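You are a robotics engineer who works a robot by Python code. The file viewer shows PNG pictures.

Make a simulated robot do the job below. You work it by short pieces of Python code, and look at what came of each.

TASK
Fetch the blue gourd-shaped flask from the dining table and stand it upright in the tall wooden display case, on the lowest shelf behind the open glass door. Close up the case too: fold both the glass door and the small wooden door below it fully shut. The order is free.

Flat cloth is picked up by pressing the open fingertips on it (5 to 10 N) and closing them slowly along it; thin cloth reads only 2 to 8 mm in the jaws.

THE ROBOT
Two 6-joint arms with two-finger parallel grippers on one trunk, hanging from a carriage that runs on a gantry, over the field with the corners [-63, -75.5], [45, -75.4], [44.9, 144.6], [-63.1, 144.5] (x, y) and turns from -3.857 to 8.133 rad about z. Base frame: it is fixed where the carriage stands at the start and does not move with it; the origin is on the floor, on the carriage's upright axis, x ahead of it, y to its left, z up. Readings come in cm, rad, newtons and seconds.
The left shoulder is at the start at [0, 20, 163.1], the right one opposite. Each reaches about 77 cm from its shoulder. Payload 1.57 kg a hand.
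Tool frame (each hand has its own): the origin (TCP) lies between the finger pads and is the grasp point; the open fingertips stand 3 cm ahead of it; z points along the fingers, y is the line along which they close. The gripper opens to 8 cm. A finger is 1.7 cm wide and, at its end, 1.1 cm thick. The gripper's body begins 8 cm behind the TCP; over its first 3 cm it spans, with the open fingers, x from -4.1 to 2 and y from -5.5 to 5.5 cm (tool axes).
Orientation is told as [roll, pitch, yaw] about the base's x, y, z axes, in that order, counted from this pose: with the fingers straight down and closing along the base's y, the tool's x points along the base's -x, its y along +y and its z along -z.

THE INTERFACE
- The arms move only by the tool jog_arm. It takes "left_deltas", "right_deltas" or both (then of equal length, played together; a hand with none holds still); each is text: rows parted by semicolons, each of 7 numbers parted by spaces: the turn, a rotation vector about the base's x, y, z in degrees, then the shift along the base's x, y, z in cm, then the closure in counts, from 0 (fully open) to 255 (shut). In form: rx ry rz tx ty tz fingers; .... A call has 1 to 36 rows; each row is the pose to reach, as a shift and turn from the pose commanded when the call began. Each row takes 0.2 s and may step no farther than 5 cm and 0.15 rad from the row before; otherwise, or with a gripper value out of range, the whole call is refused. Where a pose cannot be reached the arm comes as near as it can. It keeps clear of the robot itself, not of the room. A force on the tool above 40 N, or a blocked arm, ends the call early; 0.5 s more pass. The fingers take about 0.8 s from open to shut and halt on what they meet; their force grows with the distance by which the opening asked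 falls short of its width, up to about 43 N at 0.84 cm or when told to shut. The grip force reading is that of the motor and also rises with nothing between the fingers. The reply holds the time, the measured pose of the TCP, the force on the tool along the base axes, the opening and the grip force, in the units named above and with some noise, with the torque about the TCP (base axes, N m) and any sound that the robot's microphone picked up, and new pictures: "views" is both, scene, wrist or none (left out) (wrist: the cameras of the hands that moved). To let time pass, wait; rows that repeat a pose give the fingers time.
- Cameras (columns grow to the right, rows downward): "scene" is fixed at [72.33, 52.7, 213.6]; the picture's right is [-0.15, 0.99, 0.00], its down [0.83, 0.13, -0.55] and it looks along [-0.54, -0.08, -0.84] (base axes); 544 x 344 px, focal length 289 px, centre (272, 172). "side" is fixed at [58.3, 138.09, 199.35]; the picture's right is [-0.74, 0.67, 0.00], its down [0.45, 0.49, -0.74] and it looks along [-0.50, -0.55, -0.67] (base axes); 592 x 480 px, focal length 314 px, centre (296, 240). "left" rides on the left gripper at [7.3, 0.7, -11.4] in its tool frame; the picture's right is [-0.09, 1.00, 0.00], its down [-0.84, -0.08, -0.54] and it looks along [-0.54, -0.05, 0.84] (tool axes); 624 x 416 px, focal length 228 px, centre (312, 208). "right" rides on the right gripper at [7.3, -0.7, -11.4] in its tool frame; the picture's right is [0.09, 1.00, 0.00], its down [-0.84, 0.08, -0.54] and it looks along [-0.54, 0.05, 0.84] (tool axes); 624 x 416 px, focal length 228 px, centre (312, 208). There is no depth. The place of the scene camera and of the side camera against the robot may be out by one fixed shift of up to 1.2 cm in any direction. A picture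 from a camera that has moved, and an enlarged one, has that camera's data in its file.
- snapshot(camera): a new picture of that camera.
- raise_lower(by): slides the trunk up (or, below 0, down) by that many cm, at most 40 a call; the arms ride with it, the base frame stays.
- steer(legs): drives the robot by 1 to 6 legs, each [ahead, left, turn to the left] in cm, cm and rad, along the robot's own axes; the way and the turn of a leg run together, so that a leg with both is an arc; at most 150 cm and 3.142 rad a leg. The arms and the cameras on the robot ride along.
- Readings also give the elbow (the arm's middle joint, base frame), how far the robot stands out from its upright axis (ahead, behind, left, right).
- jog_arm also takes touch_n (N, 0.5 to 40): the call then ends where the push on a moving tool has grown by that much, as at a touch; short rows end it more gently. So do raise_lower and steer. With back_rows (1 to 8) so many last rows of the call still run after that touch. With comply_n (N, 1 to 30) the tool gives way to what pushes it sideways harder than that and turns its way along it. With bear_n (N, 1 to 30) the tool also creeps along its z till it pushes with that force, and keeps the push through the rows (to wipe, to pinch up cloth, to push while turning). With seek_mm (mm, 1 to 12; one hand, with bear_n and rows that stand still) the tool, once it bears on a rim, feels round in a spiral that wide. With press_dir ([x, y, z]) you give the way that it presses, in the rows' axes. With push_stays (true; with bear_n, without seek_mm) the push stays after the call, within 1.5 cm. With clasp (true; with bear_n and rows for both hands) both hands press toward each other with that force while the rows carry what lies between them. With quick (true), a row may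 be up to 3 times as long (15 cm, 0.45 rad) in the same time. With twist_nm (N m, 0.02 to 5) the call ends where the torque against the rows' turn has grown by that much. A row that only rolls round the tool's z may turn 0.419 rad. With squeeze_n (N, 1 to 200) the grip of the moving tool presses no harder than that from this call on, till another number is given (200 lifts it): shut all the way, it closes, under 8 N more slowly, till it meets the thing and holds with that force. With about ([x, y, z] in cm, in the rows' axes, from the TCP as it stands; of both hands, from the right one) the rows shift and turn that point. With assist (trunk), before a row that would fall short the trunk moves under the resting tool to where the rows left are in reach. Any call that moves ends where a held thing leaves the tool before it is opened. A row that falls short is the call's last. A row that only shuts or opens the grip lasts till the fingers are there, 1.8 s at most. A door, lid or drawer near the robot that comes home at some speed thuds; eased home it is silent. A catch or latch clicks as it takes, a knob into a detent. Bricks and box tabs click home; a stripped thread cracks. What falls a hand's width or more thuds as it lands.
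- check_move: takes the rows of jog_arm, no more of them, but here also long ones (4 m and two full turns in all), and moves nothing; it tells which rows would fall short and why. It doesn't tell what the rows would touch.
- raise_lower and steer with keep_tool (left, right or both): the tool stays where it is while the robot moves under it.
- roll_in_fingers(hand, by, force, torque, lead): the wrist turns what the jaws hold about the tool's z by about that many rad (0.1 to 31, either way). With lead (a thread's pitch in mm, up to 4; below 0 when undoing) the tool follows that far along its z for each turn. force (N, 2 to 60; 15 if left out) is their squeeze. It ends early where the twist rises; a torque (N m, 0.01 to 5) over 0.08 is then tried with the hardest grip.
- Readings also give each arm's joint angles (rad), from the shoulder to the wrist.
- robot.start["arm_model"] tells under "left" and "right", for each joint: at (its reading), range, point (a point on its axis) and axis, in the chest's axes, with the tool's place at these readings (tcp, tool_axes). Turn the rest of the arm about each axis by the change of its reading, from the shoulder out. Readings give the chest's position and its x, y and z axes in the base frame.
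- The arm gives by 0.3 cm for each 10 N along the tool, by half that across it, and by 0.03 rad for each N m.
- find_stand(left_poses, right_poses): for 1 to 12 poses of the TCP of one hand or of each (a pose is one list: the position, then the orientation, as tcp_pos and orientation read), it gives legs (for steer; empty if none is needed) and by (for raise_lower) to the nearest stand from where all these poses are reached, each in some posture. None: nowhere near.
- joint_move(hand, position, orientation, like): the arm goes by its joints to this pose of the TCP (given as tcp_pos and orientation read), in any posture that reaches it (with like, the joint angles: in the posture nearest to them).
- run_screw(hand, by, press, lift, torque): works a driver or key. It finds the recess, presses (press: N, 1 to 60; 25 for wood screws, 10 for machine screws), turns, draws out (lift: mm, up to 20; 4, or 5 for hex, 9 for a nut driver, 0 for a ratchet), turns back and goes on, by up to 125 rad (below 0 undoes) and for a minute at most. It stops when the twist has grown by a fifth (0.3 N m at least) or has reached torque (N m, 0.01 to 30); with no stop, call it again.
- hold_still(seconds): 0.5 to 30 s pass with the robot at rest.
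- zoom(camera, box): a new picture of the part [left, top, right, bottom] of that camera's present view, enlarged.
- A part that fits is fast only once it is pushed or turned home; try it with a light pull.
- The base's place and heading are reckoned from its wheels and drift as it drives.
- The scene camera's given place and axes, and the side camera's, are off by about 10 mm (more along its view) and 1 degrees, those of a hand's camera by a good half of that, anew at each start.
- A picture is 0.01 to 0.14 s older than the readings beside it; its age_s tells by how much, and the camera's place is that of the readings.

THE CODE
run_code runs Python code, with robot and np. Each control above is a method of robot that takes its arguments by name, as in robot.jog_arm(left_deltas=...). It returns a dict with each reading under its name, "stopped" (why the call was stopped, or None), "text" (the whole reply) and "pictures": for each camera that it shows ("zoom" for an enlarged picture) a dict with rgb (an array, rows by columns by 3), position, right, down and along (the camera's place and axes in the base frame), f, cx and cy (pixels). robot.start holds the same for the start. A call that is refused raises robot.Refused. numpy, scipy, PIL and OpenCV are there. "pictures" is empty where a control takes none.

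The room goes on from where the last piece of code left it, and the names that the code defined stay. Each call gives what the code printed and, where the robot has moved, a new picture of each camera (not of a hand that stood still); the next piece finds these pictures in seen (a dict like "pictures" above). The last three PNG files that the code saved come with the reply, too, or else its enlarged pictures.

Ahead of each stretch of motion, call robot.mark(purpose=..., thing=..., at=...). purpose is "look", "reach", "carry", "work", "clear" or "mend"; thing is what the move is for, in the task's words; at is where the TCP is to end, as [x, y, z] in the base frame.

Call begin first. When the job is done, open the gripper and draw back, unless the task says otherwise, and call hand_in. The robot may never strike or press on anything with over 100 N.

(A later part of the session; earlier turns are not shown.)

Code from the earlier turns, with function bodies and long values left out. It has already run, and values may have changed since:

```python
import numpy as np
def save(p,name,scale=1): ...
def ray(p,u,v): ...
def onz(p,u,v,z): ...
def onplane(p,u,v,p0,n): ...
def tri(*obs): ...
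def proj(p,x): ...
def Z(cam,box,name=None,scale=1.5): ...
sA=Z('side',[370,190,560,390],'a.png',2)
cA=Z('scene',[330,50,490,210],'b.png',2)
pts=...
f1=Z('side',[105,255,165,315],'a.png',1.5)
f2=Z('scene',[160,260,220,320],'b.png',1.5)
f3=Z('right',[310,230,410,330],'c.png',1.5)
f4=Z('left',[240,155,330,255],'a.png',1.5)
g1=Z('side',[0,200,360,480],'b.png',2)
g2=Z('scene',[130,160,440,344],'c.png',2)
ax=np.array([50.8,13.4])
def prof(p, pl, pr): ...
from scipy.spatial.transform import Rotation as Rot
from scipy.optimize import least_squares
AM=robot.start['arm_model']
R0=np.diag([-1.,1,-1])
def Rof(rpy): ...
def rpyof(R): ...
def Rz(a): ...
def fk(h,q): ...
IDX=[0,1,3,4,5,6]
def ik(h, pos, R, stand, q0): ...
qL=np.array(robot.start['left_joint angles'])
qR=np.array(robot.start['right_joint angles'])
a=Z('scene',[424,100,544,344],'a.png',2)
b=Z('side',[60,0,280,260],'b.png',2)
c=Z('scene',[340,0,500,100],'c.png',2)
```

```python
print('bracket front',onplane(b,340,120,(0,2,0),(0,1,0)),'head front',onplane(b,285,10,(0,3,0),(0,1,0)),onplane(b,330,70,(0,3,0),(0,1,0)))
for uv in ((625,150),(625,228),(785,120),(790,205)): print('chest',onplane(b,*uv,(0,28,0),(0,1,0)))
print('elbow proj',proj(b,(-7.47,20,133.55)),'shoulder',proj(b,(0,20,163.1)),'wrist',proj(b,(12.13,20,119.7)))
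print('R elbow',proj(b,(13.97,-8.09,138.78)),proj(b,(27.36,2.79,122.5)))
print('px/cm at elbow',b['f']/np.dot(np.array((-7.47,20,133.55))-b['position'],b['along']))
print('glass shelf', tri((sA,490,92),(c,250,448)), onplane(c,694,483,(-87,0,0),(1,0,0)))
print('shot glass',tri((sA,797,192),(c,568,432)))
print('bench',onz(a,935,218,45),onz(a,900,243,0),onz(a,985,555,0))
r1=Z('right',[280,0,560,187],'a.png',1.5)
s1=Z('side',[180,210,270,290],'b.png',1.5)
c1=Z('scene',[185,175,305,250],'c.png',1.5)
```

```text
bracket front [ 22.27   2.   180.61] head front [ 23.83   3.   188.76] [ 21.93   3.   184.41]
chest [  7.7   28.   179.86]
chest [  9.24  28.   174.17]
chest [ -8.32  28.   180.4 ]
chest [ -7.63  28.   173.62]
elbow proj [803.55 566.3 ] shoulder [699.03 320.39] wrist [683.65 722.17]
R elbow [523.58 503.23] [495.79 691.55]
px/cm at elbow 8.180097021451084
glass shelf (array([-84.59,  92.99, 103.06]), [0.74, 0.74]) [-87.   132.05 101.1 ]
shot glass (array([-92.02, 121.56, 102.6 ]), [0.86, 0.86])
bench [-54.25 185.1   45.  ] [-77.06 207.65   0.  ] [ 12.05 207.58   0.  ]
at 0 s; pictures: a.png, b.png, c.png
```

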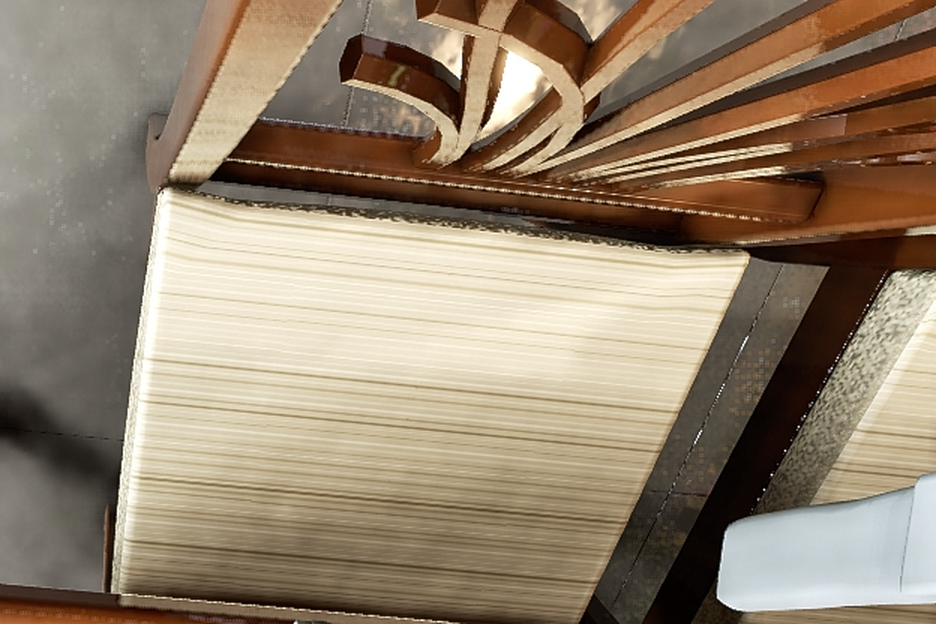

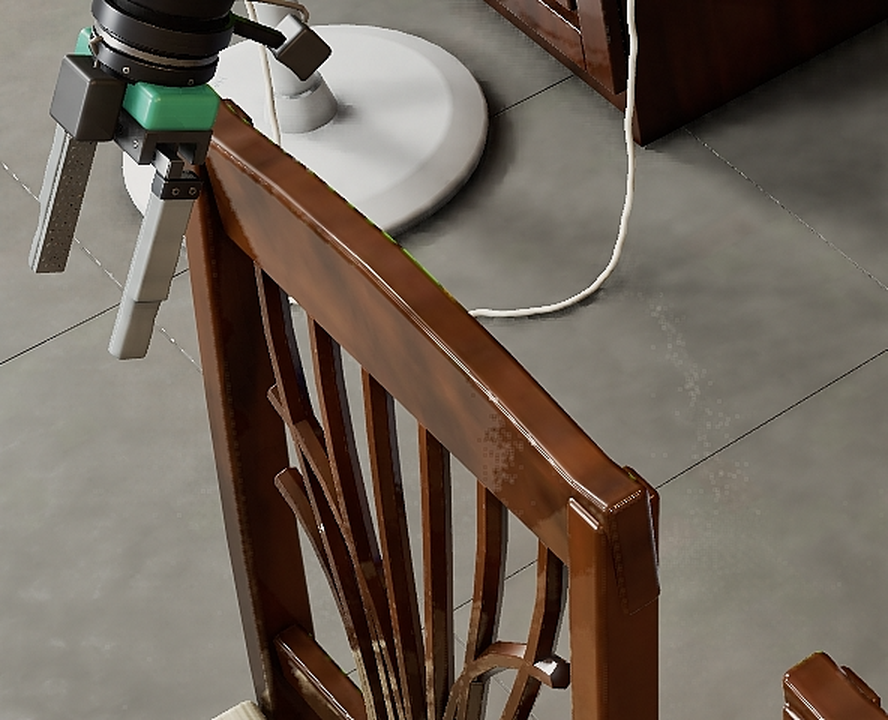

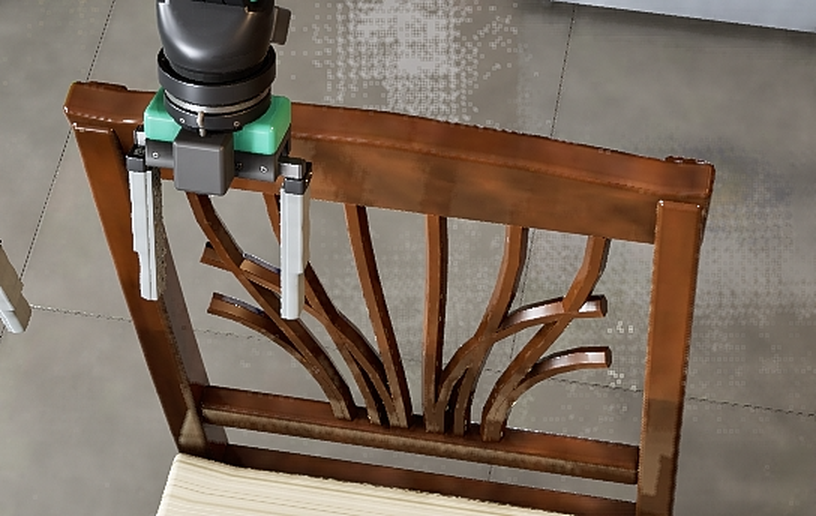

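```python
def tool2base(pos,rpy,v): return np.array(pos)+Rof(rpy)@np.array(v,float)
st=robot.start
tipP=tool2base(st['left_tcp_pos'],st['left_orientation'],(0,4.56,3)); tipM=tool2base(st['left_tcp_pos'],st['left_orientation'],(0,-4.56,3))
known=[('side',s1,(128,354),tipP,.15),('side',s1,(48,268),tipM,.15),('scene',c1,(291,316),tipP,.15),('scene',c1,(149,296),tipM,.15),
 ('side',f1,(357,196),np.array([50.8,12.3,92.05]),.4),('scene',f2,(371,192),np.array([50.8,12.3,92.05]),.4),
 ('side',b,(830,579),np.array([-7.47,24.3,133.55]),.5),('side',b,(740,338),np.array([0,25.3,163.1]),.6)]
pairs=[((sA,*a_),(cA,*b_)) for k,(a_,b_) in pts.items() if 'cap' in k or 'small door' in k or 'tap' in k or 'glass door' in k]
pairs+=[((g1,541,378),(g2,492,468)),((g1,543,522),(g2,607,576)),((s1,545,672),(c1,608,306)),((sA,797,192),(c,568,432))]
CAL={'side':np.zeros(6),'scene':np.zeros(6)}
def cal(p,cam,x=None):
    x=CAL[cam] if x is None else x
    R=Rot.from_rotvec(np.radians(x[:3])).as_matrix(); q=dict(p)
    for k in('right','down','along'): q[k]=R@p[k]
    q['position']=p['position']+x[3:]; return q
def offray(p,uv,X):
    o,d=ray(p,*uv); return np.cross(X-o,d)
def calres(x):
    X={'side':x[:6],'scene':x[6:]}; r=[x[:3]/0.7,x[3:6]/0.9,x[6:9]/0.7,x[9:]/0.9]
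    for cam,p,uv,P,s in known: r.append(offray(cal(p,cam,X[cam]),uv,P)/s)
    T=[]
    for A,B in pairs:
        oa,da=ray(cal(A[0],'side',X['side']),*A[1:]); ob,db=ray(cal(B[0],'scene',X['scene']),*B[1:])
        n=np.cross(da,db); r.append([np.dot(oa-ob,n)/np.linalg.norm(n)/0.5])
        T.append(tri((cal(A[0],'side',X['side']),*A[1:]),(cal(B[0],'scene',X['scene']),*B[1:]))[0])
    r.append((T[1]-T[2])[:2]/0.4)  # small door edge is vertical
    r.append([(T[3][2]+T[4][2]+T[5][2])/3-(T[6][2]+T[7][2])/2])
    return np.concatenate(r)
s=least_squares(calres,np.zeros(12)); print(s.x, s.fun)
CAL={'side':s.x[:6],'scene':s.x[6:]}
for k,(a_,b_) in pts.items(): print(k,*tri((cal(sA,'side'),*a_),(cal(cA,'scene'),*b_)))
S1,C1=cal(s1,'side'),cal(c1,'scene')
print('chair R top front',tri((S1,610,510),(C1,700,190)),'post',tri((S1,600,530),(C1,698,208)))
for uv in ((260,140),(330,200),(400,255),(480,330),(560,430)): print(onplane(S1,*uv,(8.3,0,0),(1,0,0)))
for uv in ((120,92),(330,108),(450,117),(560,138)): print(onplane(C1,*uv,(8.3,0,0),(1,0,0)))
```

```text
[-0.24 -0.52  0.25  0.    0.16  0.4  -0.41  0.14 -0.4  -0.31 -0.99 -0.02] [-0.34 -0.75  0.36  0.    0.18  0.44 -0.58  0.2  -0.57 -0.34 -1.1  -0.02
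 -0.19  0.09 -0.04 -0.15  0.39 -0.42  0.64 -0.51 -0.14 -0.71 -0.01  0.3
  0.3  -0.39  0.44  0.88  0.21 -0.22 -0.23 -0.26  0.69  0.55 -0.07 -0.66
  0.3   0.33 -0.29  0.41  0.75  0.55 -0.13 -0.07 -1.04  0.38  0.16  1.16
 -0.92  0.71  0.63 -0.19]
glass door bottom free corner [-39.8   90.14  67.57] [0.08, 0.08]
small door top free corner [-45.05 111.81  67.72] [0.08, 0.08]
small door bottom free [-45.33 111.56   8.4 ] [0.07, 0.07]
shelf/divider junction [-84.17 132.06  67.28] [0.08, 0.08]
right junction [-83.37 157.65  67.34] [0.04, 0.04]
bottle3 cap [-93.01 114.45  93.33] [0.1, 0.1]
bottle2 cap [-94.18 105.03  92.61] [0.19, 0.19]
bottle1 cap [-93.29  96.72  93.21] [0.14, 0.14]
mid cap1 [-92.69 138.89  93.3 ] [0.03, 0.03]
mid cap2 [-92.75 148.38  93.19] [0.02, 0.02]
glass handle top [-42.01  85.97 125.21] [0.14, 0.14]
glass handle bottom [-40.91  86.56 114.85] [0.19, 0.19]
small handle top [-45.19 107.    60.4 ] [0.03, 0.03]
small handle bot [-45.21 106.91  49.72] [0.19, 0.19]
hinge shelf [-82.54  90.02  68.05] [0.12, 0.12]
right door handle top [-80.7  159.93  61.36] [0.3, 0.3]
freezer tap [-58.59  63.61  15.69] [0.26, 0.26]
freezer corner [-60.26  72.56  76.  ] [0.04, 0.04]
freezer bottom [-60.59  71.95   4.42] [0.18, 0.18]
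bottom mid right [-82.86 156.63  11.  ] [0.21, 0.21]
chair R top front (array([11.29, 49.5 , 95.73]), [0.17, 0.17]) post (array([12.09, 49.49, 94.76]), [0.11, 0.11])
[ 8.3   8.53 93.16]
[ 8.3  16.63 93.58]
[ 8.3  24.44 94.45]
[ 8.3  32.49 94.27]
[ 8.3  39.58 91.81]
[ 8.3   8.23 94.14]
[ 8.3  23.49 95.6 ]
[ 8.3  31.97 96.43]
[ 8.3  39.55 95.38]
at 0 s; pictures: none, as the robot has not moved
```

```python
def Ry(a): c,s=np.cos(a),np.sin(a); return np.array([[c,0,s],[0,1,0],[-s,0,c]])
def Rx(a): c,s=np.cos(a),np.sin(a); return np.array([[1,0,0],[0,c,-s],[0,s,c]])
def Rz(a): c,s=np.cos(a),np.sin(a); return np.array([[c,-s,0],[s,c,0],[0,0,1]])
L1,L2,LT=30.47,23.75,22.5
RG=np.array(AM['left']['range'])
def aik(h,pos,R,stand,branch=-1):
    c=np.array([stand[0],stand[1],stand[3]]); B=Rz(stand[2]); sg=1 if h=='left' else -1
    sh=np.array([0,19.96*sg,0]); Rl=B.T@R
    w=B.T@(np.array(pos,float)-c)-LT*Rl[:,2]-sh
    q0=np.arctan2(w[1],w[0]); r=np.hypot(w[0],w[1]); D=np.hypot(r,w[2])
    over=max(0,D-(L1+L2-.3)); D=min(D,L1+L2-.3)
    e=np.arccos(np.clip((D*D-L1*L1-L2*L2)/(2*L1*L2),-1,1))
    a1=np.arctan2(r,-w[2])-np.arctan2(L2*np.sin(e),L1+L2*np.cos(e))
    q1=a1-0.1098; q3=a1+e+0.1415-q1
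    M=(Rz(q0)@Ry(-(q1+q3))).T@Rl@R0
    b_=np.arccos(np.clip(M[2,2],-1,1))*(-branch)  # Ry(b_), q5=-b_
    s_=np.sign(b_) if b_!=0 else 1
    q4=np.arctan2(M[1,2]*s_,M[0,2]*s_); q6=np.arctan2(M[2,1]*s_,-M[2,0]*s_)
    q=np.array([q0*sg,q1,0,q3,q4*sg,-b_,q6*sg])
    el=sh+Rz(q0)@np.array([L1*np.sin(a1),0,-L1*np.cos(a1)])
    P=np.array([sh,el,sh+w])@B.T+c
    marg=np.min(np.minimum(q-RG[:,0],RG[:,1]-q)[IDX])
    return q,P,over,marg
print(aik('left',st['left_tcp_pos'],Rof(st['left_orientation']),(0,0,0,163.1)))
print(aik('left',(50.75,12.3,84.6),Rof([0,-1.1,0]),(0,0,0,134))[0])
def TR(head_deg,down_deg,roll_deg=0): return Rz(np.radians(head_deg))@Ry(-np.radians(90-down_deg))@R0@Rz(np.radians(roll_deg))
def seg(a,b,r,n): return np.c_[np.linspace(a,b,n),np.full(n,r)]
HAND=np.array([[0,0,-21,4],[0,0,-17,4.2],[0,0,-14,4.2],[-1,3.3,-10.3,2.9],[-1,-3.3,-10.3,2.9],[-2,0,-10,2.6],[7.3,0,-12,2.6],[5,0,-14,2]])
def armsph(P,pos,R,fingers=True):
    H=np.c_[HAND[:,:3]@R.T+pos,HAND[:,3]]
    out=[seg(P[0],P[1],5,7),seg(P[1],P[2],4.2,7),H,[[*P[0],7.5]]]
    if fingers: out.append(seg(pos-R[:,2]*7,pos+R[:,2]*2,1.5,4))
    return np.vstack(out)
def bodysph(stand):
    c=np.array([stand[0],stand[1],stand[3]]); B=Rz(stand[2])
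    L=np.array([[x,y,14,6] for x in(-4,4) for y in(-22,-11,0,11,22)]+[[20,0,25,7],[12,0,20,7],[0,0,35,13]],float)
    return np.c_[L[:,:3]@B.T+c,L[:,3]]
def boxd(S,lo,hi):
    d=np.maximum(np.maximum(np.array(lo)-S[:,:3],S[:,:3]-np.array(hi)),0); return np.min(np.linalg.norm(d,axis=1)-S[:,3])
HG=np.array([-82.8,89.3,0.])
def doord(S,th,z0,z1):
    d=np.array([np.sin(th),np.cos(th),0]); n=np.array([np.cos(th),-np.sin(th),0])
    L=np.c_[(S[:,:3]-HG)@d,(S[:,:3]-HG)@n,S[:,2],S[:,3]]
    return boxd(L,(0,-1,z0),(43.3,1,z1))
OBS={'chair1':((7,5,0),(13,51,97.5)),'chair2':((7,63,0),(13,109,98)),'freezer':((-110,25,0),(-59,74,77)),'helmet':((-100,30,77),(-65,76,105)),'table':((37.5,-60,70),(140,110,77)),'caseR':((-125,131,0),(-82,202,210)),'caseL':((-125,87,0),(-83.5,202,67.5))}
def clear(S,thg,ths,skip=()):
    o={k:boxd(S,*v) for k,v in OBS.items() if k not in skip}
    if 'glass' not in skip:o['glass']=doord(S,np.radians(thg),68,205)
    if 'small' not in skip:o['small']=doord(S,np.radians(ths),8,68)
    k=min(o,key=o.get); return k,round(o[k],1)
# grasp
hd=np.degrees(np.arctan2(12.3-19.96,50.75))
for zs in (135,137,139):
  for down in (30,35):
    R=TR(hd,down); G=np.array([50.75,12.3,84.9])
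    for back in (0,5,10):
        pos=G-R[:,2]*back; q,P,ov,m=aik('left',pos,R,(0,0,0,zs)); print(zs,down,back,q,round(ov,1),round(m,2),clear(armsph(P,pos,R),90,60,('table',)))
```

```text
(array([ 0.01, -0.35,  0.  ,  1.44,  0.  , -0.59, -0.01]), array([[  0.  ,  19.96, 163.1 ],
       [ -7.17,  19.92, 133.48],
       [ 12.19,  20.03, 119.73]]), 0, np.float64(0.3655276723570461))
[-0.24  0.24  0.    1.02 -0.93 -0.27  1.03]
135 30 0 [-0.15  0.24  0.    1.03 -0.   -0.22  0.  ] 0 0.74 ('chair1', np.float64(2.8))
135 30 5 [-0.15  0.04  0.    1.41  0.   -0.4   0.  ] 0 0.56 ('chair1', np.float64(0.9))
135 30 10 [-0.15 -0.12  0.    1.69  0.   -0.52 -0.  ] 0 0.44 ('chair1', np.float64(1.0))
135 35 0 [-0.15  0.25  0.    1.08 -0.   -0.38  0.  ] 0 0.58 ('chair1', np.float64(3.5))
135 35 5 [-0.15  0.07  0.    1.46 -0.   -0.57 -0.  ] 0 0.39 ('chair1', np.float64(1.9))
135 35 10 [-0.15 -0.08  0.    1.75 -0.   -0.71  0.  ] 0 0.25 ('chair1', np.float64(2.3))
137 30 0 [-0.15  0.29  0.    0.86 -0.   -0.1   0.  ] 0 0.82 ('chair1', np.float64(4.7))
137 30 5 [-0.15  0.06  0.    1.29  0.   -0.31 -0.  ] 0 0.65 ('chair1', np.float64(2.0))
137 30 10 [-0.15 -0.11  0.    1.59  0.   -0.44 -0.  ] 0 0.52 ('chair1', np.float64(1.7))
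137 35 0 [-0.15  0.29  0.    0.93 -0.   -0.26  0.  ] 0 0.7 ('chair1', np.float64(5.4))
137 35 5 [-0.15  0.09  0.    1.35 -0.   -0.48 -0.  ] 0 0.48 ('chair1', np.float64(3.3))
137 35 10 [-0.15 -0.07  0.    1.66 -0.   -0.63  0.  ] 0 0.33 ('chair1', np.float64(3.3))
139 30 0 [-0.15  0.37  0.    0.61 -3.14 -0.07  3.14] 0 -0.28 ('chair1', np.float64(7.3))
139 30 5 [-0.15  0.1   0.    1.16  0.   -0.21  0.  ] 0 0.75 ('chair1', np.float64(3.2))
139 30 10 [-0.15 -0.09  0.    1.49  0.   -0.35 -0.  ] 0 0.61 ('chair1', np.float64(2.4))
139 35 0 [-0.15  0.36  0.    0.73 -0.   -0.12  0.  ] 0 0.69 ('chair1', np.float64(7.6))
139 35 5 [-0.15  0.11  0.    1.23 -0.   -0.38 -0.  ] 0 0.58 ('chair1', np.float64(4.5))
139 35 10 [-0.15 -0.06  0.    1.56 -0.   -0.54  0.  ] 0 0.42 ('chair1', np.float64(4.4))
at 0 s; pictures: none, as the robot has not moved
```

```python
from scipy.optimize import differential_evolution
TUCK=np.array([27,-22,-41.]); TUCKR=TR(0,48)
print('tuck',aik('right',TUCK+[0,0,163],TUCKR,(0,0,0,163)))
def restsph(stand):
    c=np.array([stand[0],stand[1],stand[3]]); B=Rz(stand[2]); pos=B@TUCK+c; R=B@TUCKR
    q,P,_,_=aik('right',pos,R,stand); return armsph(P,pos,R),bodysph(stand)
def doorpt(th,r,z,off):
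    t=np.radians(th); return HG+r*np.array([np.sin(t),np.cos(t),0])+off*np.array([np.cos(t),-np.sin(t),0])+[0,0,z]
def evalpush(stand,door,r,z,hs,ds,branch,th0,other,verbose=False):
    RS,BS=restsph(stand); cost=0; qs=[]; worst=99
    for th,off in [(th0,5)]+[(t,1.8) for t in np.linspace(th0,0,7)]:
        f=1-th/th0; h=np.interp(f,(0,.5,1),hs); dn=np.interp(f,(0,.5,1),ds); R=TR(h,dn)
        pos=doorpt(th,r,z,off)-3*R[:,2]; q,P,ov,m=aik('left',pos,R,stand,branch)
        A=armsph(P,pos,R,False); S=np.vstack([A,RS,BS])
        k,c_=clear(S,*( (th,other) if door=='glass' else (other,th)))
        sc=np.min(np.linalg.norm(A[:,None,:3]-RS[None,:,:3],axis=2)-A[:,None,3]-RS[None,:,3])
        D=np.linalg.norm(P[2]-P[0])
        cost+=max(0,D-52)**2+30*max(0,.2-m)+max(0,5-c_)**2*.3+max(0,5-sc)**2*.3+3*max(0,.25-abs(q[5]))+(1-np.cos(np.radians(h-(180-th))))*.3
        qs.append(q)
        if verbose: print(round(th),pos,q,'D %.1f m %.2f'%(D,m),k,c_,'self %.1f'%sc)
    return cost+0.3*np.sum(np.diff(qs,axis=0)**2)+.1*np.abs(np.diff(qs,axis=0)).sum()
import time
for br in (-1,1):
    t=time.time()
    f=lambda x:evalpush((x[0],x[1],np.radians(x[2]),x[3]),'glass',41,x[4],x[5:8],x[8:11],br,90,0)
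    s=differential_evolution(f,[(-35,5),(70,140),(130,220),(110,163),(76,108),(100,190),(120,200),(140,200),(-10,70),(-10,70),(-10,60)],maxiter=45,popsize=8,seed=1,polish=False)
    x=s.x;print(br,s.fun,x,time.time()-t); evalpush((x[0],x[1],np.radians(x[2]),x[3]),'glass',41,x[4],x[5:8],x[8:11],br,90,0,True)
```

```text
tuck (array([ 0.17, -0.49,  0.  ,  2.37,  0.12, -1.16, -0.18]), array([[  0.  , -19.96, 163.  ],
       [-11.13, -18.06, 134.7 ],
       [ 11.94, -22.  , 138.72]]), 0, np.float64(-0.19944239838813305))
-1 19.09778374554088 [ -3.08 112.08 149.82 129.81 106.59 188.4  133.67 151.82  -7.01  -8.24
  23.5 ] 52.636958599090576
90 [-38.85  84.74 106.22] [ 1.61 -0.66  0.    2.36  1.63 -0.93 -1.51] D 27.4 m 0.03 glass 7.5 self 14.5
90 [-38.85  87.94 106.22] [ 1.31 -0.76  0.    2.39  1.71 -0.64 -1.65] D 26.8 m 0.18 chair2 5.3 self 11.0
75 [-39.8   97.66 106.2 ] [ 0.73 -0.78  0.    2.38  1.83 -0.39 -1.8 ] D 26.9 m 0.19 chair2 3.0 self 16.0
60 [-43.77 106.84 106.18] [ 0.39 -0.54  0.    2.29  1.46 -0.35 -1.41] D 28.9 m 0.27 chair2 3.6 self 23.2
45 [-50.49 114.87 106.16] [ 0.35 -0.15  0.    2.01  1.41 -0.63 -1.27] D 35.0 m 0.33 chair2 8.8 self 24.9
30 [-58.45 121.97 106.71] [ 0.11  0.16  0.    1.85  0.55 -0.56 -0.49] D 38.0 m 0.40 chair2 8.8 self 24.9
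15 [-68.03 126.79 107.26] [ 0.04  0.56  0.    1.43  0.17 -0.65 -0.16] D 45.2 m 0.31 chair2 8.8 self 24.9
0 [-78.57 129.   107.79] [ 0.05  1.13  0.    0.46  0.03 -0.43 -0.04] D 54.8 m 0.43 glass 6.7 self 24.9
1 1.6102008193129735 [-23.02 139.06 206.68 113.6  105.15 156.41 122.3  143.09  -7.13  -7.99
   2.66] 48.48032879829407
90 [-39.07  83.11 104.77] [ 1.01  0.82  0.    1.17 -1.32  1.8   2.04] D 48.7 m 0.20 glass 10.0 self 24.9
90 [-39.07  86.31 104.77] [ 1.    0.71  0.    1.4  -1.3   1.77  2.16] D 45.6 m 0.24 glass 8.8 self 24.9
75 [-40.29  96.47 104.76] [ 0.9   0.53  0.    1.74 -1.21  1.78  2.34] D 40.1 m 0.22 glass 9.6 self 24.9
60 [-44.34 106.09 104.74] [ 0.66  0.43  0.    1.93 -1.21  1.73  2.41] D 36.6 m 0.28 glass 10.7 self 24.9
45 [-50.95 114.51 104.73] [ 0.33  0.46  0.    1.87 -1.31  1.64  2.35] D 37.7 m 0.37 glass 8.2 self 24.9
30 [-58.85 121.59 104.91] [ 0.04  0.47  0.    1.93 -1.65  1.39  2.4 ] D 36.5 m 0.60 glass 9.2 self 24.9
15 [-68.29 126.36 105.1 ] [-0.2   0.61  0.    1.73 -1.95  1.18  2.41] D 40.4 m 0.59 glass 8.0 self 24.9
0 [-78.6  128.5  105.29] [-0.33  0.87  0.    1.26 -2.11  0.95  2.33] D 47.6 m 0.67 glass 6.5 self 24.9
at 0 s; pictures: none, as the robot has not moved
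```

```python
TUCK=np.array([28,-22,-41.]); TUCKR=TR(-10,30)
print('tuck',aik('right',TUCK+[0,0,163],TUCKR,(0,0,0,163)))
def evalpush(stand,door,r,z,hs,ds,branch,th0,other,verbose=False,rolls=(0,0),rest=None):
    RS,BS=rest or restsph(stand); cost=0; qs=[]
    for th,off in [(th0,5)]+[(t,1.8) for t in np.linspace(th0,0,5 if not verbose else 7)]:
        f=1-th/th0; h=np.interp(f,(0,.5,1),hs); dn=np.interp(f,(0,.5,1),ds); R=TR(h,dn,np.interp(f,(0,1),rolls))
        pos=doorpt(th,r,z,off)-3*R[:,2]; q,P,ov,m=aik('left',pos,R,stand,branch)
        A=armsph(P,pos,R,False); S=np.vstack([A,RS,BS])
        k,c_=clear(S,*( (th,other) if door=='glass' else (other,th)),skip=('chair1','table','helmet'))
        sc=np.min(np.linalg.norm(A[:,None,:3]-RS[None,:,:3],axis=2)-A[:,None,3]-RS[None,:,3])
        D=np.linalg.norm(P[2]-P[0]); rel=abs(h-(180-th))
        cost+=max(0,D-52)**2+30*max(0,.17-m)+max(0,5-c_)**2*.3+max(0,5-sc)**2*.3+3*max(0,.25-abs(q[5]))+(1-np.cos(np.radians(rel)))*.5+max(0,rel-70)*.1
        qs.append(q)
        if verbose: print(round(th),pos,q,'D %.1f m %.2f'%(D,m),k,c_,'self %.1f'%sc)
    return cost+0.3*np.sum(np.diff(qs,axis=0)**2)+.1*np.abs(np.diff(qs,axis=0)).sum()+.05*np.sum(np.array(qs[0])[[4,6]]**2)
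def both(x,br,v=False):
    s1_=(x[0],x[1],np.radians(x[2]),x[3]); rest=restsph(s1_)
    return evalpush(s1_,'glass',41,x[4],x[5:8],x[8:11],br,90,60,v,x[11:13],rest)+evalpush(s1_,'small',x[13],65,x[14:17],x[17:20],-1,60,0,v,(0,0),rest)
from scipy.optimize import minimize
bnd=[(-35,5),(90,143),(150,230),(101,135),(74,108),(100,190),(110,200),(130,200),(-10,70),(-10,70),(-10,60),(-150,150),(-150,150),(30,41),(130,200),(130,200),(140,200),(20,70),(20,70),(20,70)]
for br,x0 in ((1,[-23,137,205,110,100,156,125,143,-7,-8,2,-110,-120,38,185,175,175,35,35,35]),(-1,[-15,120,180,115,85,180,170,165,10,10,20,0,0,36,170,165,165,35,35,35])):
    t=time.time(); s=minimize(both,x0,args=(br,),method='Powell',bounds=bnd,options=dict(maxfev=5000,xtol=.3,ftol=.003))
    print(br,s.fun,s.x,time.time()-t); both(s.x,br,True)
```

```text
tuck (array([-0.15, -0.61,  0.  ,  2.2 , -0.5 , -0.62,  0.58]), array([[  0.  , -19.96, 163.  ],
       [-14.48, -22.17, 136.28],
       [  8.81, -18.62, 133.25]]), 0, np.float64(0.33941028859928535))
1 19.160951778598648 [ -24.62  134.22  200.18  110.3   105.66  151.03  114.6   139.6    -9.1
   -5.63   -0.76   24.42 -122.34   37.04  188.67  170.87  170.82   35.01
   33.3    35.91] 7.195054531097412
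90 [-39.21  82.87 105.18] [ 1.17  0.73  0.    1.49 -1.15  1.82  1.89] D 44.3 m 0.18 glass 10.1 self 24.9
90 [-39.21  86.07 105.18] [ 1.17  0.64  0.    1.68 -1.14  1.78  1.98] D 41.2 m 0.23 glass 8.6 self 24.9
75 [-40.49  96.22 105.24] [ 1.04  0.51  0.    1.99 -1.05  1.77  2.59] D 35.4 m 0.24 glass 9.8 self 24.9
60 [-44.61 105.85 105.3 ] [ 0.76  0.43  0.    2.17 -1.1   1.7   3.09] D 31.6 m -0.09 glass 8.7 self 24.9
45 [-51.29 114.3  105.36] [ 0.37  0.48  0.    2.09 -1.27  1.64 -2.82] D 33.2 m 0.18 glass 4.4 self 24.9
30 [-59.11 121.4  105.45] [ 0.06  0.49  0.    2.13 -1.67  1.43 -2.38] D 32.6 m 0.44 glass 8.7 self 24.9
15 [-68.47 126.18 105.53] [-0.18  0.61  0.    1.91 -2.01  1.23 -1.99] D 36.9 m 0.65 glass 7.9 self 24.9
0 [-78.72 128.36 105.62] [-0.31  0.81  0.    1.5  -2.19  0.99 -1.65] D 44.2 m 0.67 glass 6.4 self 24.9
60 [-45.8  103.86  66.72] [ 0.38 -0.46  0.    2.09  0.63 -0.86 -0.81] D 33.4 m 0.10 small 5.6 self 24.9
60 [-47.4  106.63  66.72] [ 0.14 -0.47  0.    2.09  0.42 -0.73 -0.52] D 33.3 m 0.23 small 4.4 self 24.9
50 [-50.8  111.85  66.7 ] [-0.17 -0.41  0.    2.05  0.18 -0.68 -0.22] D 34.2 m 0.28 small 5.1 self 23.0
40 [-55.13 116.38  66.67] [-0.34 -0.27  0.    1.94  0.08 -0.69 -0.1 ] D 36.3 m 0.27 small 6.4 self 18.7
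30 [-60.25 120.08  66.65] [-0.42 -0.1   0.    1.78  0.12 -0.69 -0.14] D 39.4 m 0.27 small 7.9 self 15.8
20 [-65.99 123.09  66.69] [-0.51  0.11  0.    1.56  0.01 -0.69 -0.01] D 43.3 m 0.27 small 8.8 self 14.3
10 [-72.17 125.07  66.72] [-0.53  0.34  0.    1.23 -0.03 -0.62  0.04] D 47.9 m 0.34 small 9.4 self 14.5
0 [-78.6  125.95  66.76] [-0.53  0.67  0.    0.67 -0.03 -0.39  0.04] D 53.1 m 0.57 glass 7.4 self 16.0
-1 51.64163557360709 [-15.87 131.35 183.62 107.97  74.17 189.89 181.58 172.88   1.94  19.5
  18.98 -85.08  24.02  30.17 189.79 171.41 172.37  32.96  32.59  32.76] 23.16751003265381
90 [-38.85  84.82  74.27] [ 1.42 -0.14  0.    1.74  1.53 -1.31 -0.04] D 40.1 m -0.35 glass 8.2 self 24.9
90 [-38.85  88.02  74.27] [ 1.4  -0.24  0.    1.84  1.53 -1.29 -0.05] D 38.4 m -0.33 glass 7.9 self 24.9
75 [-39.78  98.54  74.58] [ 1.21 -0.55  0.    2.15  1.41 -1.16 -0.32] D 32.1 m -0.20 glass 7.7 self 19.0
60 [-43.49 108.46  74.88] [ 0.12 -0.68  0.    2.3   0.35 -0.31  0.49] D 28.7 m 0.26 chair2 2.7 self 24.9
45 [-49.71 117.1   75.17] [-0.49 -0.38  0.    2.27 -0.62 -0.79  1.16] D 29.5 m 0.17 glass 7.7 self 20.7
30 [-57.91 123.84  75.16] [-0.56 -0.05  0.    1.97 -0.62 -0.83  0.83] D 35.7 m 0.13 glass 8.7 self 17.8
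15 [-67.62 128.23  75.16] [-0.51  0.28  0.    1.54 -0.57 -0.69  0.48] D 43.5 m 0.27 glass 9.6 self 17.5
0 [-78.18 129.95  75.15] [-0.42  0.7   0.    0.83 -0.66 -0.37  0.28] D 52.0 m 0.59 glass 9.3 self 21.1
60 [-51.69 100.48  66.63] [ 0.33 -0.23  0.    1.99  0.27 -0.79 -0.31] D 35.3 m 0.17 small 3.9 self 24.9
60 [-53.29 103.26  66.63] [ 0.18 -0.21  0.    1.97  0.09 -0.77 -0.1 ] D 35.7 m 0.19 small 2.4 self 24.9
50 [-56.01 107.48  66.63] [ 0.06 -0.14  0.    1.91  0.07 -0.77 -0.08] D 36.9 m 0.19 small 3.8 self 24.9
40 [-59.5  111.15  66.62] [-0.02 -0.03  0.    1.8   0.1  -0.77 -0.12] D 39.1 m 0.19 small 5.9 self 24.9
30 [-63.66 114.15  66.62] [-0.06  0.11  0.    1.63  0.19 -0.75 -0.22] D 42.1 m 0.21 small 7.9 self 24.9
20 [-68.29 116.67  66.62] [-0.14  0.27  0.    1.4   0.1  -0.68 -0.12] D 45.6 m 0.28 small 8.8 self 24.9
10 [-73.29 118.35  66.62] [-0.17  0.47  0.    1.08  0.05 -0.56 -0.06] D 49.7 m 0.40 small 9.5 self 24.9
0 [-78.5  119.14  66.62] [-0.18  0.8   0.    0.46  0.06 -0.26 -0.07] D 54.0 m 0.43 glass 8.0 self 24.9
at 0 s; pictures: none, as the robot has not moved
```

```python
def poseq6(tip,h,dn,stand,branch,q6):
    R=TR(h,dn); pos=tip-3*R[:,2]; q,P,ov,m=aik('left',pos,R,stand,branch)
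    if q6 is not None:
        R=R@Rz(q[6]-q6); q=q.copy(); q[6]=q6
        m=np.min(np.minimum(q-RG[:,0],RG[:,1]-q)[IDX])
    return pos,R,q,P,m
p_,R_,q_,_,_=poseq6(np.array([-42,85,100.]),150,0,(-23,137,3.5,115),1,0.3); print(q_,aik('left',p_,R_,(-23,137,3.5,115),1)[0])
def evalpush(stand,door,r,z,hs,ds,branch,th0,other,verbose=False,q6=None,rest=None):
    RS,BS=rest or restsph(stand); cost=0; qs=[]
    for th,off in [(th0,5)]+[(t,1.8) for t in np.linspace(th0,0,7)]:
        f=1-th/th0; h=np.interp(f,(0,.5,1),hs); dn=np.interp(f,(0,.5,1),ds)
        pos,R,q,P,m=poseq6(doorpt(th,r,z,off),h,dn,stand,branch,q6)
        A=armsph(P,pos,R,False); S=np.vstack([A,RS,BS])
        k,c_=clear(S,*( (th,other) if door=='glass' else (other,th)),skip=('chair1','table','helmet'))
        sc=np.min(np.linalg.norm(A[:,None,:3]-RS[None,:,:3],axis=2)-A[:,None,3]-RS[None,:,3])
        D=np.linalg.norm(P[2]-P[0]); rel=abs(h-(180-th))
        cost+=max(0,D-52)**2+30*max(0,.17-m)+max(0,5-c_)**2*.3+max(0,5-sc)**2*.3+3*max(0,.25-abs(q[5]))+(1-np.cos(np.radians(rel)))*(.3 if th else 4)+max(0,rel-70)*.1
        qs.append(q)
        if verbose: print(round(th),pos,q,'D %.1f m %.2f'%(D,m),k,c_,'self %.1f'%sc)
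    return cost+0.3*np.sum(np.diff(qs,axis=0)**2)+.1*np.abs(np.diff(qs,axis=0)).sum()+.1*np.sum(np.array(qs[0])[[4,6]]**2)
def both(x,v=False):
    s1_=(x[0],x[1],np.radians(x[2]),x[3]); rest=restsph(s1_)
    return evalpush(s1_,'small',x[12],65,x[13:16],x[16:19],-1,60,90,v,None,rest)+evalpush(s1_,'glass',41,x[4],x[5:8],x[8:11],1,90,0,v,x[11],rest)
bnd=[(-35,5),(90,143),(150,230),(101,135),(74,108),(100,190),(110,200),(130,200),(-20,70),(-20,70),(-20,60),(-2,2),(30,41),(130,200),(130,200),(140,200),(15,70),(15,70),(15,70)]
for x0 in ([-24,134,200,110,90,156,130,150,-7,-8,2,0,37,185,175,175,35,35,35],[-22,125,185,108,78,150,135,160,-7,-8,2,0,35,180,170,170,32,32,32]):
    t=time.time(); s=minimize(both,x0,method='Powell',bounds=bnd,options=dict(maxfev=4000,xtol=.05,ftol=.001))
    print(s.fun,s.x,time.time()-t); both(s.x,True)
```

```text
[ 1.13  0.75  0.    1.18 -1.41  1.98  0.3 ] [ 1.13  0.75  0.    1.18 -1.41  1.98  0.3 ]
4.155189300025638 [-23.01 131.21 192.09 109.32  97.63 150.55 115.78 152.37 -19.97  -5.53
   2.31   0.    37.73 189.45 168.27 168.03  37.76  33.01  34.95] 23.682010412216187
60 [-45.29 104.22  66.84] [ 0.26 -0.58  0.    2.23  0.34 -0.79 -0.44] D 30.4 m 0.17 small 5.9 self 24.9
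60 [-46.89 107.    66.84] [-0.04 -0.55  0.    2.22  0.   -0.75 -0.  ] D 30.6 m 0.21 small 4.9 self 24.9
50 [-50.32 112.27  66.77] [-0.31 -0.46  0.    2.14 -0.17 -0.76  0.2 ] D 32.2 m 0.20 small 5.5 self 22.4
40 [-54.71 116.84  66.7 ] [-0.42 -0.31  0.    2.02 -0.15 -0.76  0.18] D 34.7 m 0.20 small 6.7 self 18.6
30 [-59.91 120.56  66.63] [-0.43 -0.13  0.    1.84 -0.02 -0.72  0.02] D 38.2 m 0.24 small 8.2 self 16.5
20 [-65.76 123.63  66.66] [-0.49  0.09  0.    1.61 -0.09 -0.72  0.11] D 42.4 m 0.24 small 9.0 self 15.8
10 [-72.05 125.63  66.69] [-0.49  0.32  0.    1.29 -0.1  -0.65  0.12] D 47.2 m 0.31 small 9.4 self 16.7
0 [-78.59 126.52  66.72] [-0.47  0.63  0.    0.78 -0.09 -0.45  0.11] D 52.4 m 0.51 small 8.7 self 18.2
90 [-39.34  82.91  96.6 ] [ 1.31  0.45  0.    1.5  -1.06  1.84  0.  ] D 44.2 m 0.17 glass 9.6 self 24.9
90 [-39.34  86.11  96.6 ] [ 1.3   0.34  0.    1.67 -1.05  1.8   0.  ] D 41.4 m 0.21 glass 7.3 self 24.9
75 [-40.55  96.27  96.84] [ 1.18  0.19  0.    1.99 -1.03  1.83  0.  ] D 35.3 m 0.18 glass 9.0 self 24.9
60 [-44.6  105.9   97.09] [ 0.87  0.12  0.    2.2  -1.14  1.76  0.  ] D 31.1 m 0.25 glass 8.6 self 24.9
45 [-51.24 114.33  97.34] [ 0.45  0.22  0.    2.15 -1.35  1.64  0.  ] D 32.0 m 0.36 glass 4.9 self 24.9
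30 [-58.9  121.55  97.47] [ 0.08  0.22  0.    2.23 -1.83  1.3   0.  ] D 30.3 m 0.34 glass 9.3 self 24.9
15 [-68.15 126.52  97.61] [-0.22  0.36  0.    2.05 -2.31  1.02  0.  ] D 34.2 m 0.52 glass 9.0 self 24.9
0 [-78.34 128.91  97.75] [-0.38  0.6   0.    1.66 -2.69  0.79  0.  ] D 41.6 m 0.17 glass 8.5 self 24.1
3.7562502827320694 [-20.01 128.1  185.68 106.63 106.2  129.97 111.55 154.   -19.97 -18.86
 -17.84  -0.    36.98 184.87 165.82 166.54  34.97  29.29  32.51] 35.48680591583252
60 [-45.83 103.67  66.72] [ 0.21 -0.58  0.    2.3   0.26 -0.79 -0.32] D 28.8 m 0.17 small 6.0 self 24.9
60 [-47.43 106.44  66.72] [-0.08 -0.54  0.    2.28 -0.07 -0.78  0.09] D 29.2 m 0.18 small 4.5 self 24.9
50 [-50.81 111.62  66.64] [-0.3  -0.43  0.    2.19 -0.21 -0.79  0.25] D 31.2 m 0.17 small 5.4 self 22.8
40 [-55.11 116.12  66.55] [-0.38 -0.27  0.    2.05 -0.18 -0.77  0.21] D 34.1 m 0.19 small 6.9 self 19.7
30 [-60.22 119.78  66.47] [-0.38 -0.1   0.    1.86 -0.05 -0.71  0.05] D 37.8 m 0.25 small 8.6 self 18.5
20 [-65.95 122.81  66.52] [-0.43  0.12  0.    1.63 -0.11 -0.71  0.13] D 42.1 m 0.25 small 9.4 self 18.7
10 [-72.12 124.8   66.56] [-0.43  0.36  0.    1.31 -0.12 -0.65  0.14] D 46.9 m 0.31 small 9.5 self 19.3
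0 [-78.54 125.69  66.61] [-0.4   0.65  0.    0.81 -0.12 -0.46  0.15] D 52.1 m 0.50 small 8.7 self 21.0
90 [-39.99  82.14 105.18] [ 1.28  0.71  0.    1.51 -0.86  1.84 -0.  ] D 44.1 m 0.17 glass 11.0 self 24.9
90 [-39.99  85.34 105.18] [ 1.26  0.63  0.    1.69 -0.86  1.77 -0.  ] D 41.0 m 0.24 glass 8.3 self 24.9
75 [-41.16  95.83 105.19] [ 1.11  0.43  0.    2.09 -0.88  1.62 -0.  ] D 33.3 m 0.39 glass 9.2 self 24.9
60 [-45.08 105.73 105.21] [ 0.79  0.33  0.    2.3  -1.06  1.47 -0.  ] D 28.8 m 0.27 glass 8.5 self 24.9
45 [-51.49 114.38 105.23] [ 0.39  0.37  0.    2.23 -1.3   1.35 -0.  ] D 30.3 m 0.34 glass 6.5 self 24.9
30 [-59.08 121.6  105.25] [ 0.04  0.37  0.    2.24 -1.83  1.05 -0.  ] D 30.1 m 0.33 glass 7.7 self 24.9
15 [-68.27 126.6  105.26] [-0.23  0.49  0.    2.   -2.29  0.75 -0.  ] D 35.2 m 0.57 glass 7.6 self 24.9
0 [-78.43 129.05 105.28] [-0.37  0.72  0.    1.54 -2.69  0.41 -0.  ] D 43.5 m 0.17 glass 7.5 self 24.6
at 0 s; pictures: none, as the robot has not moved
```

```python
from scipy.spatial.transform import Slerp
last=robot.start
def cur(h): return np.array(last[h+'_tcp_pos'],float),Rof(last[h+'_orientation'])
def standnow():
    c=last['chest position']; ax_=np.array(last['chest axes'])
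    return (c[0],c[1],last['robot x, y, heading'][2],c[2])
def ease(n):
    t=np.arange(1,n+1)/n; return .5*t+.5*(3*t**2-2*t**3)
def line(p0,R0_,p1,R1,n,e=True):
    s=ease(n) if e else np.arange(1,n+1)/n
    rv=Rot.from_matrix(R1@R0_.T).as_rotvec()
    return [(np.array(p0)+(np.array(p1)-p0)*t,Rot.from_rotvec(rv*t).as_matrix()@R0_) for t in s]
def rows(h,poses,grip):
    p0,Rc=cur(h); g=np.broadcast_to(grip,len(poses)); out=[]
    for (p,R),gg in zip(poses,g):
        rv=np.degrees(Rot.from_matrix(R@Rc.T).as_rotvec()); d=p-p0
        out.append(' '.join('%.3f'%v for v in (*rv,*d))+' %d'%round(gg))
    return '; '.join(out)
def do(r,show=True):
    global last; last=r
    if show: print(r['text'])
    return r
def report(h,poses,stand,thg=90,ths=60,branch=-1,skip=()):
    for p,R in poses:
        q,P,ov,m=aik(h,p,R,stand,branch); print(p,q,'over %.1f m %.2f'%(ov,m),clear(armsph(P,p,R),thg,ths,skip))
GR=TR(hd,35); G=np.array([50.75,12.3,84.9]); PRE=G-GR[:,2]*9
TUCK=np.array([28,-20,-41.]); TUCKR=TR(0,33)
n=11
PL=line(*cur('left'),PRE+[0,0,24],GR,n); PR=line(*cur('right'),TUCK+[0,0,163.1],TUCKR,n)
report('left',PL,standnow()); report('right',PR,standnow())
print(robot.check_move(left_deltas=rows('left',PL,0),right_deltas=rows('right',PR,0))['text'])
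```

```text
[ 24.15  19.67 100.78] [-0.02 -0.34  0.    1.46 -0.01 -0.6   0.01] over 0.0 m 0.36 ('chair1', np.float64(7.4))
[ 25.73  19.16 101.87] [-0.04 -0.32  0.    1.49 -0.01 -0.6   0.03] over 0.0 m 0.36 ('chair1', np.float64(8.0))
[ 27.64  18.54 103.19] [-0.06 -0.3   0.    1.51 -0.02 -0.6   0.04] over 0.0 m 0.36 ('chair1', np.float64(9.0))
[ 29.78  17.84 104.66] [-0.08 -0.28  0.    1.53 -0.03 -0.6   0.05] over 0.0 m 0.36 ('chair1', np.float64(10.2))
[ 32.06  17.1  106.22] [-0.1  -0.24  0.    1.54 -0.03 -0.59  0.06] over 0.0 m 0.37 ('chair1', np.float64(11.8))
[ 34.38  16.35 107.82] [-0.12 -0.21  0.    1.55 -0.03 -0.59  0.05] over 0.0 m 0.37 ('chair1', np.float64(13.5))
[ 36.66  15.61 109.39] [-0.13 -0.17  0.    1.55 -0.03 -0.57  0.05] over 0.0 m 0.39 ('chair1', np.float64(15.4))
[ 38.8   14.91 110.86] [-0.14 -0.13  0.    1.54 -0.02 -0.56  0.04] over 0.0 m 0.40 ('chair1', np.float64(17.2))
[ 40.71  14.29 112.17] [-0.14 -0.09  0.    1.52 -0.02 -0.54  0.02] over 0.0 m 0.42 ('chair1', np.float64(18.9))
[ 42.29  13.78 113.26] [-0.15 -0.05  0.    1.51 -0.01 -0.52  0.01] over 0.0 m 0.44 ('chair1', np.float64(20.4))
[ 43.46  13.4  114.06] [-0.15 -0.03  0.    1.49 -0.   -0.51  0.  ] over 0.0 m 0.45 ('chair1', np.float64(21.5))
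[ 27.42   1.48 101.29] [-0.69  0.34  0.    0.85 -0.04 -1.14  0.7 ] over 0.0 m -0.18 ('chair1', np.float64(13.6))
[ 27.46  -0.28 103.  ] [-0.68  0.2   0.    1.13 -0.09 -1.23  0.7 ] over 0.0 m -0.27 ('chair1', np.float64(14.5))
[ 27.52  -2.41 105.05] [-0.66  0.07  0.    1.38 -0.15 -1.27  0.69] over 0.0 m -0.31 ('chair1', np.float64(16.1))
[ 27.59  -4.78 107.36] [-0.64 -0.05  0.    1.59 -0.2  -1.28  0.68] over 0.0 m -0.32 ('chair1', np.float64(18.3))
[ 27.65  -7.32 109.81] [-0.61 -0.16  0.    1.77 -0.26 -1.25  0.65] over 0.0 m -0.29 ('chair1', np.float64(20.9))
[ 27.73  -9.9  112.32] [-0.56 -0.27  0.    1.92 -0.31 -1.18  0.61] over 0.0 m -0.22 ('chair1', np.float64(23.4))
[ 27.79 -12.44 114.77] [-0.49 -0.37  0.    2.03 -0.34 -1.08  0.57] over 0.0 m -0.12 ('chair1', np.float64(25.7))
[ 27.86 -14.81 117.08] [-0.4  -0.46  0.    2.12 -0.34 -0.96  0.49] over 0.0 m 0.00 ('chair1', np.float64(27.9))
[ 27.92 -16.94 119.13] [-0.27 -0.53  0.    2.18 -0.28 -0.83  0.37] over 0.0 m 0.13 ('chair1', np.float64(29.9))
[ 27.96 -18.7  120.84] [-0.12 -0.58  0.    2.22 -0.16 -0.71  0.19] over 0.0 m 0.25 ('chair1', np.float64(31.5))
[ 28.  -20.  122.1] [ 0.01 -0.61  0.    2.24  0.01 -0.63 -0.01] over 0.0 m 0.33 ('chair1', np.float64(32.8))
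right hand would fall short: row 1, 2, 3, 4, 5, 6, 7, 8, 9, 10, 11 (row 1: joint 5 at its end (1 is at the shoulder); short by 1.8 cm and 0.052 rad; another posture of the arm reaches the last pose; with assist the robot looks for a place from which the rows are in reach)
at 0 s; pictures: scene, side
```

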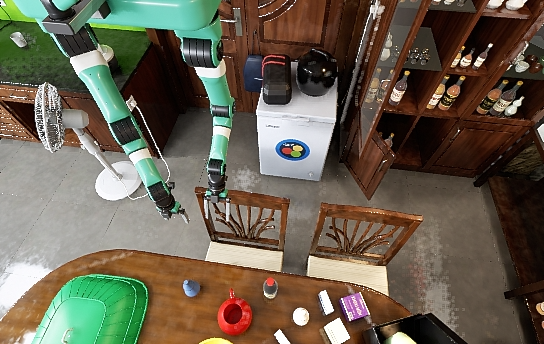

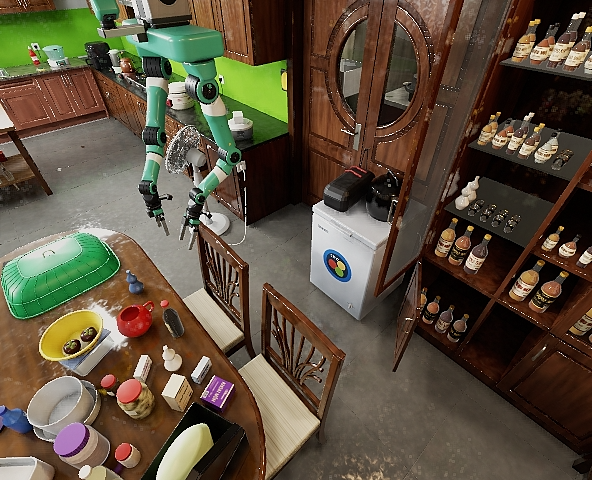

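```python
def fkw(h,q,stand):
    p,R,P=fk(h,q); B=Rz(stand[2]); c=np.array([stand[0],stand[1],stand[3]])
    U,_,Vt=np.linalg.svd(R); return B@p+c,B@(U@Vt)
def jline(h,qa,qb,stand,n,e=True):
    s=ease(n) if e else np.arange(1,n+1)/n
    return [fkw(h,np.array(qa)+(np.array(qb)-np.array(qa))*t,stand) for t in s]
def steps(h,poses):
    ps=[cur(h)]+list(poses)
    return max(np.linalg.norm(b_[0]-a_[0]) for a_,b_ in zip(ps,ps[1:])),max(np.linalg.norm(Rot.from_matrix(b_[1]@a_[1].T).as_rotvec()) for a_,b_ in zip(ps,ps[1:]))
n=12
qT=aik('right',TUCK+[0,0,163.1],TUCKR,standnow())[0]
PL=line(*cur('left'),PRE+[0,0,24],GR,n); PR=jline('right',qR,qT,standnow(),n)
report('right',PR,standnow()); print(steps('left',PL),steps('right',PR))
print(robot.check_move(left_deltas=rows('left',PL,0),right_deltas=rows('right',PR,0))['text'])
```

```text
[28.37  1.97 99.6 ] [-0.66  0.47  0.    0.52  0.   -0.94  0.66] over 0.0 m 0.02 ('chair1', np.float64(13.5))
[29.54  0.7  99.33] [-0.61  0.4   0.    0.65  0.   -0.92  0.61] over 0.0 m 0.04 ('chair1', np.float64(13.6))
[30.71 -1.02 99.41] [-0.55  0.3   0.    0.8   0.   -0.89  0.55] over 0.0 m 0.07 ('chair1', np.float64(14.1))
[ 31.7   -3.14 100.02] [-0.49  0.19  0.    0.96  0.   -0.86  0.48] over 0.0 m 0.10 ('chair1', np.float64(15.1))
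[ 32.36  -5.58 101.31] [-0.42  0.08  0.    1.14  0.   -0.83  0.41] over 0.0 m 0.13 ('chair1', np.float64(16.7))
[ 32.6   -8.2  103.31] [-0.34 -0.04  0.    1.33  0.   -0.8   0.34] over 0.0 m 0.16 ('chair1', np.float64(18.7))
[ 32.4  -10.85 106.  ] [-0.27 -0.16  0.    1.52  0.01 -0.76  0.27] over 0.0 m 0.20 ('chair1', np.float64(21.0))
[ 31.8  -13.37 109.23] [-0.2  -0.27  0.    1.7   0.01 -0.73  0.2 ] over 0.0 m 0.23 ('chair1', np.float64(23.5))
[ 30.9  -15.61 112.76] [-0.13 -0.38  0.    1.87  0.01 -0.7   0.13] over 0.0 m 0.26 ('chair1', np.float64(26.1))
[ 29.87 -17.5  116.3 ] [-0.08 -0.47  0.    2.02  0.01 -0.67  0.07] over 0.0 m 0.29 ('chair1', np.float64(28.7))
[ 28.85 -18.97 119.53] [-0.03 -0.55  0.    2.14  0.01 -0.65  0.03] over 0.0 m 0.31 ('chair1', np.float64(31.0))
[ 28.  -20.  122.1] [ 0.01 -0.61  0.    2.24  0.01 -0.63 -0.01] over 0.0 m 0.33 ('chair1', np.float64(32.8))
(np.float64(2.665182104465811), np.float64(0.050085995303360185)) (np.float64(4.281064065924305), np.float64(0.11025563153806592))
every row is in reach
at 0 s; pictures: scene, side
```

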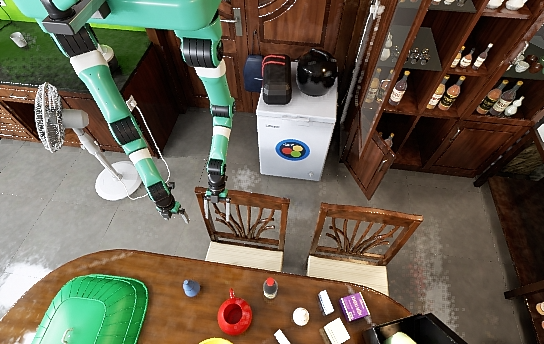

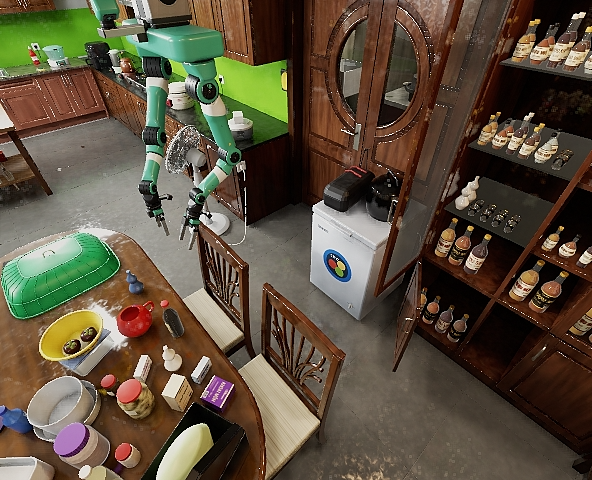

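```python
robot.mark(purpose='reach',thing='blue gourd-shaped flask',at=[round(float(v),1) for v in PRE])
r=do(robot.jog_arm(left_deltas=rows('left',PL,0),right_deltas=rows('right',PR,0),views='wrist'))
V1=r['pictures']
if r['stopped'] is None and np.linalg.norm(cur('left')[0]-PL[-1][0])<1:
    r=do(robot.raise_lower(by=139-standnow()[3]))
```

```text
time_s: 3.2
left_tcp_pos: [43.47, 13.26, 114.06]
left_orientation: [-0.003, -0.96, -0.145]
left_wrist_force: [-1.3, 0.4, -0.2]
left_moment: [-0.02, -0.01, 0.02]
left_opening: 8.02
left_finger_force: 0.1
left_joint angles: [-0.154, -0.026, 0.0, 1.492, -0.007, -0.508, 0.012]
left_elbow: [2.65, 19.84, 132.74]
right_tcp_pos: [28.14, -20.0, 122.28]
right_orientation: [0.004, -0.992, -0.006]
right_wrist_force: [-0.1, -0.2, 0.0]
right_moment: [-0.02, 0.03, -0.02]
right_opening: 7.98
right_finger_force: 0.1
right_joint angles: [0.01, -0.604, 0.0, 2.241, 0.016, -0.648, -0.016]
right_elbow: [-14.34, -19.6, 136.41]
left joints allow a turn about the tool's z of: [2.967, -2.967]
right joints allow a turn about the tool's z of: [2.967, -2.967]
trunk travel left (down, up): [-63.1, 0.5]
robot x, y, heading: [-0.06, -0.23, 0.001]
stands out: [47.1, 20.1, 27.2, 26.3]
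chest position: [-0.0, 0.02, 163.12]
chest axes: [[1.0, 0.0, 0.0], [0.0, 1.0, 0.0], [0.0, 0.0, 1.0]]
time_s: 6.7
left_tcp_pos: [43.45, 13.44, 90.05]
left_orientation: [-0.004, -0.957, -0.148]
left_wrist_force: [-0.2, -1.0, -0.6]
left_moment: [-0.02, 0.0, 0.04]
left_opening: 8.02
left_finger_force: 0.1
left_joint angles: [-0.154, -0.026, 0.0, 1.487, -0.005, -0.503, 0.009]
left_elbow: [2.46, 19.93, 108.45]
right_tcp_pos: [28.01, -20.01, 98.2]
right_orientation: [0.004, -0.992, -0.006]
right_wrist_force: [-0.4, 0.0, 0.3]
right_moment: [-0.03, 0.0, 0.01]
right_opening: 7.98
right_finger_force: 0.1
right_joint angles: [0.01, -0.602, 0.0, 2.236, 0.014, -0.642, -0.014]
right_elbow: [-14.47, -19.78, 112.0]
trunk travel left (down, up): [-39.0, 24.6]
robot x, y, heading: [-0.06, -0.23, 0.001]
stands out: [47.1, 20.0, 27.2, 26.3]
chest position: [0.05, 0.09, 139.15]
chest axes: [[1.0, 0.0, 0.0], [0.0, 1.0, 0.0], [0.0, 0.0, 1.0]]
at 7 s; pictures: scene, right, left, side
```

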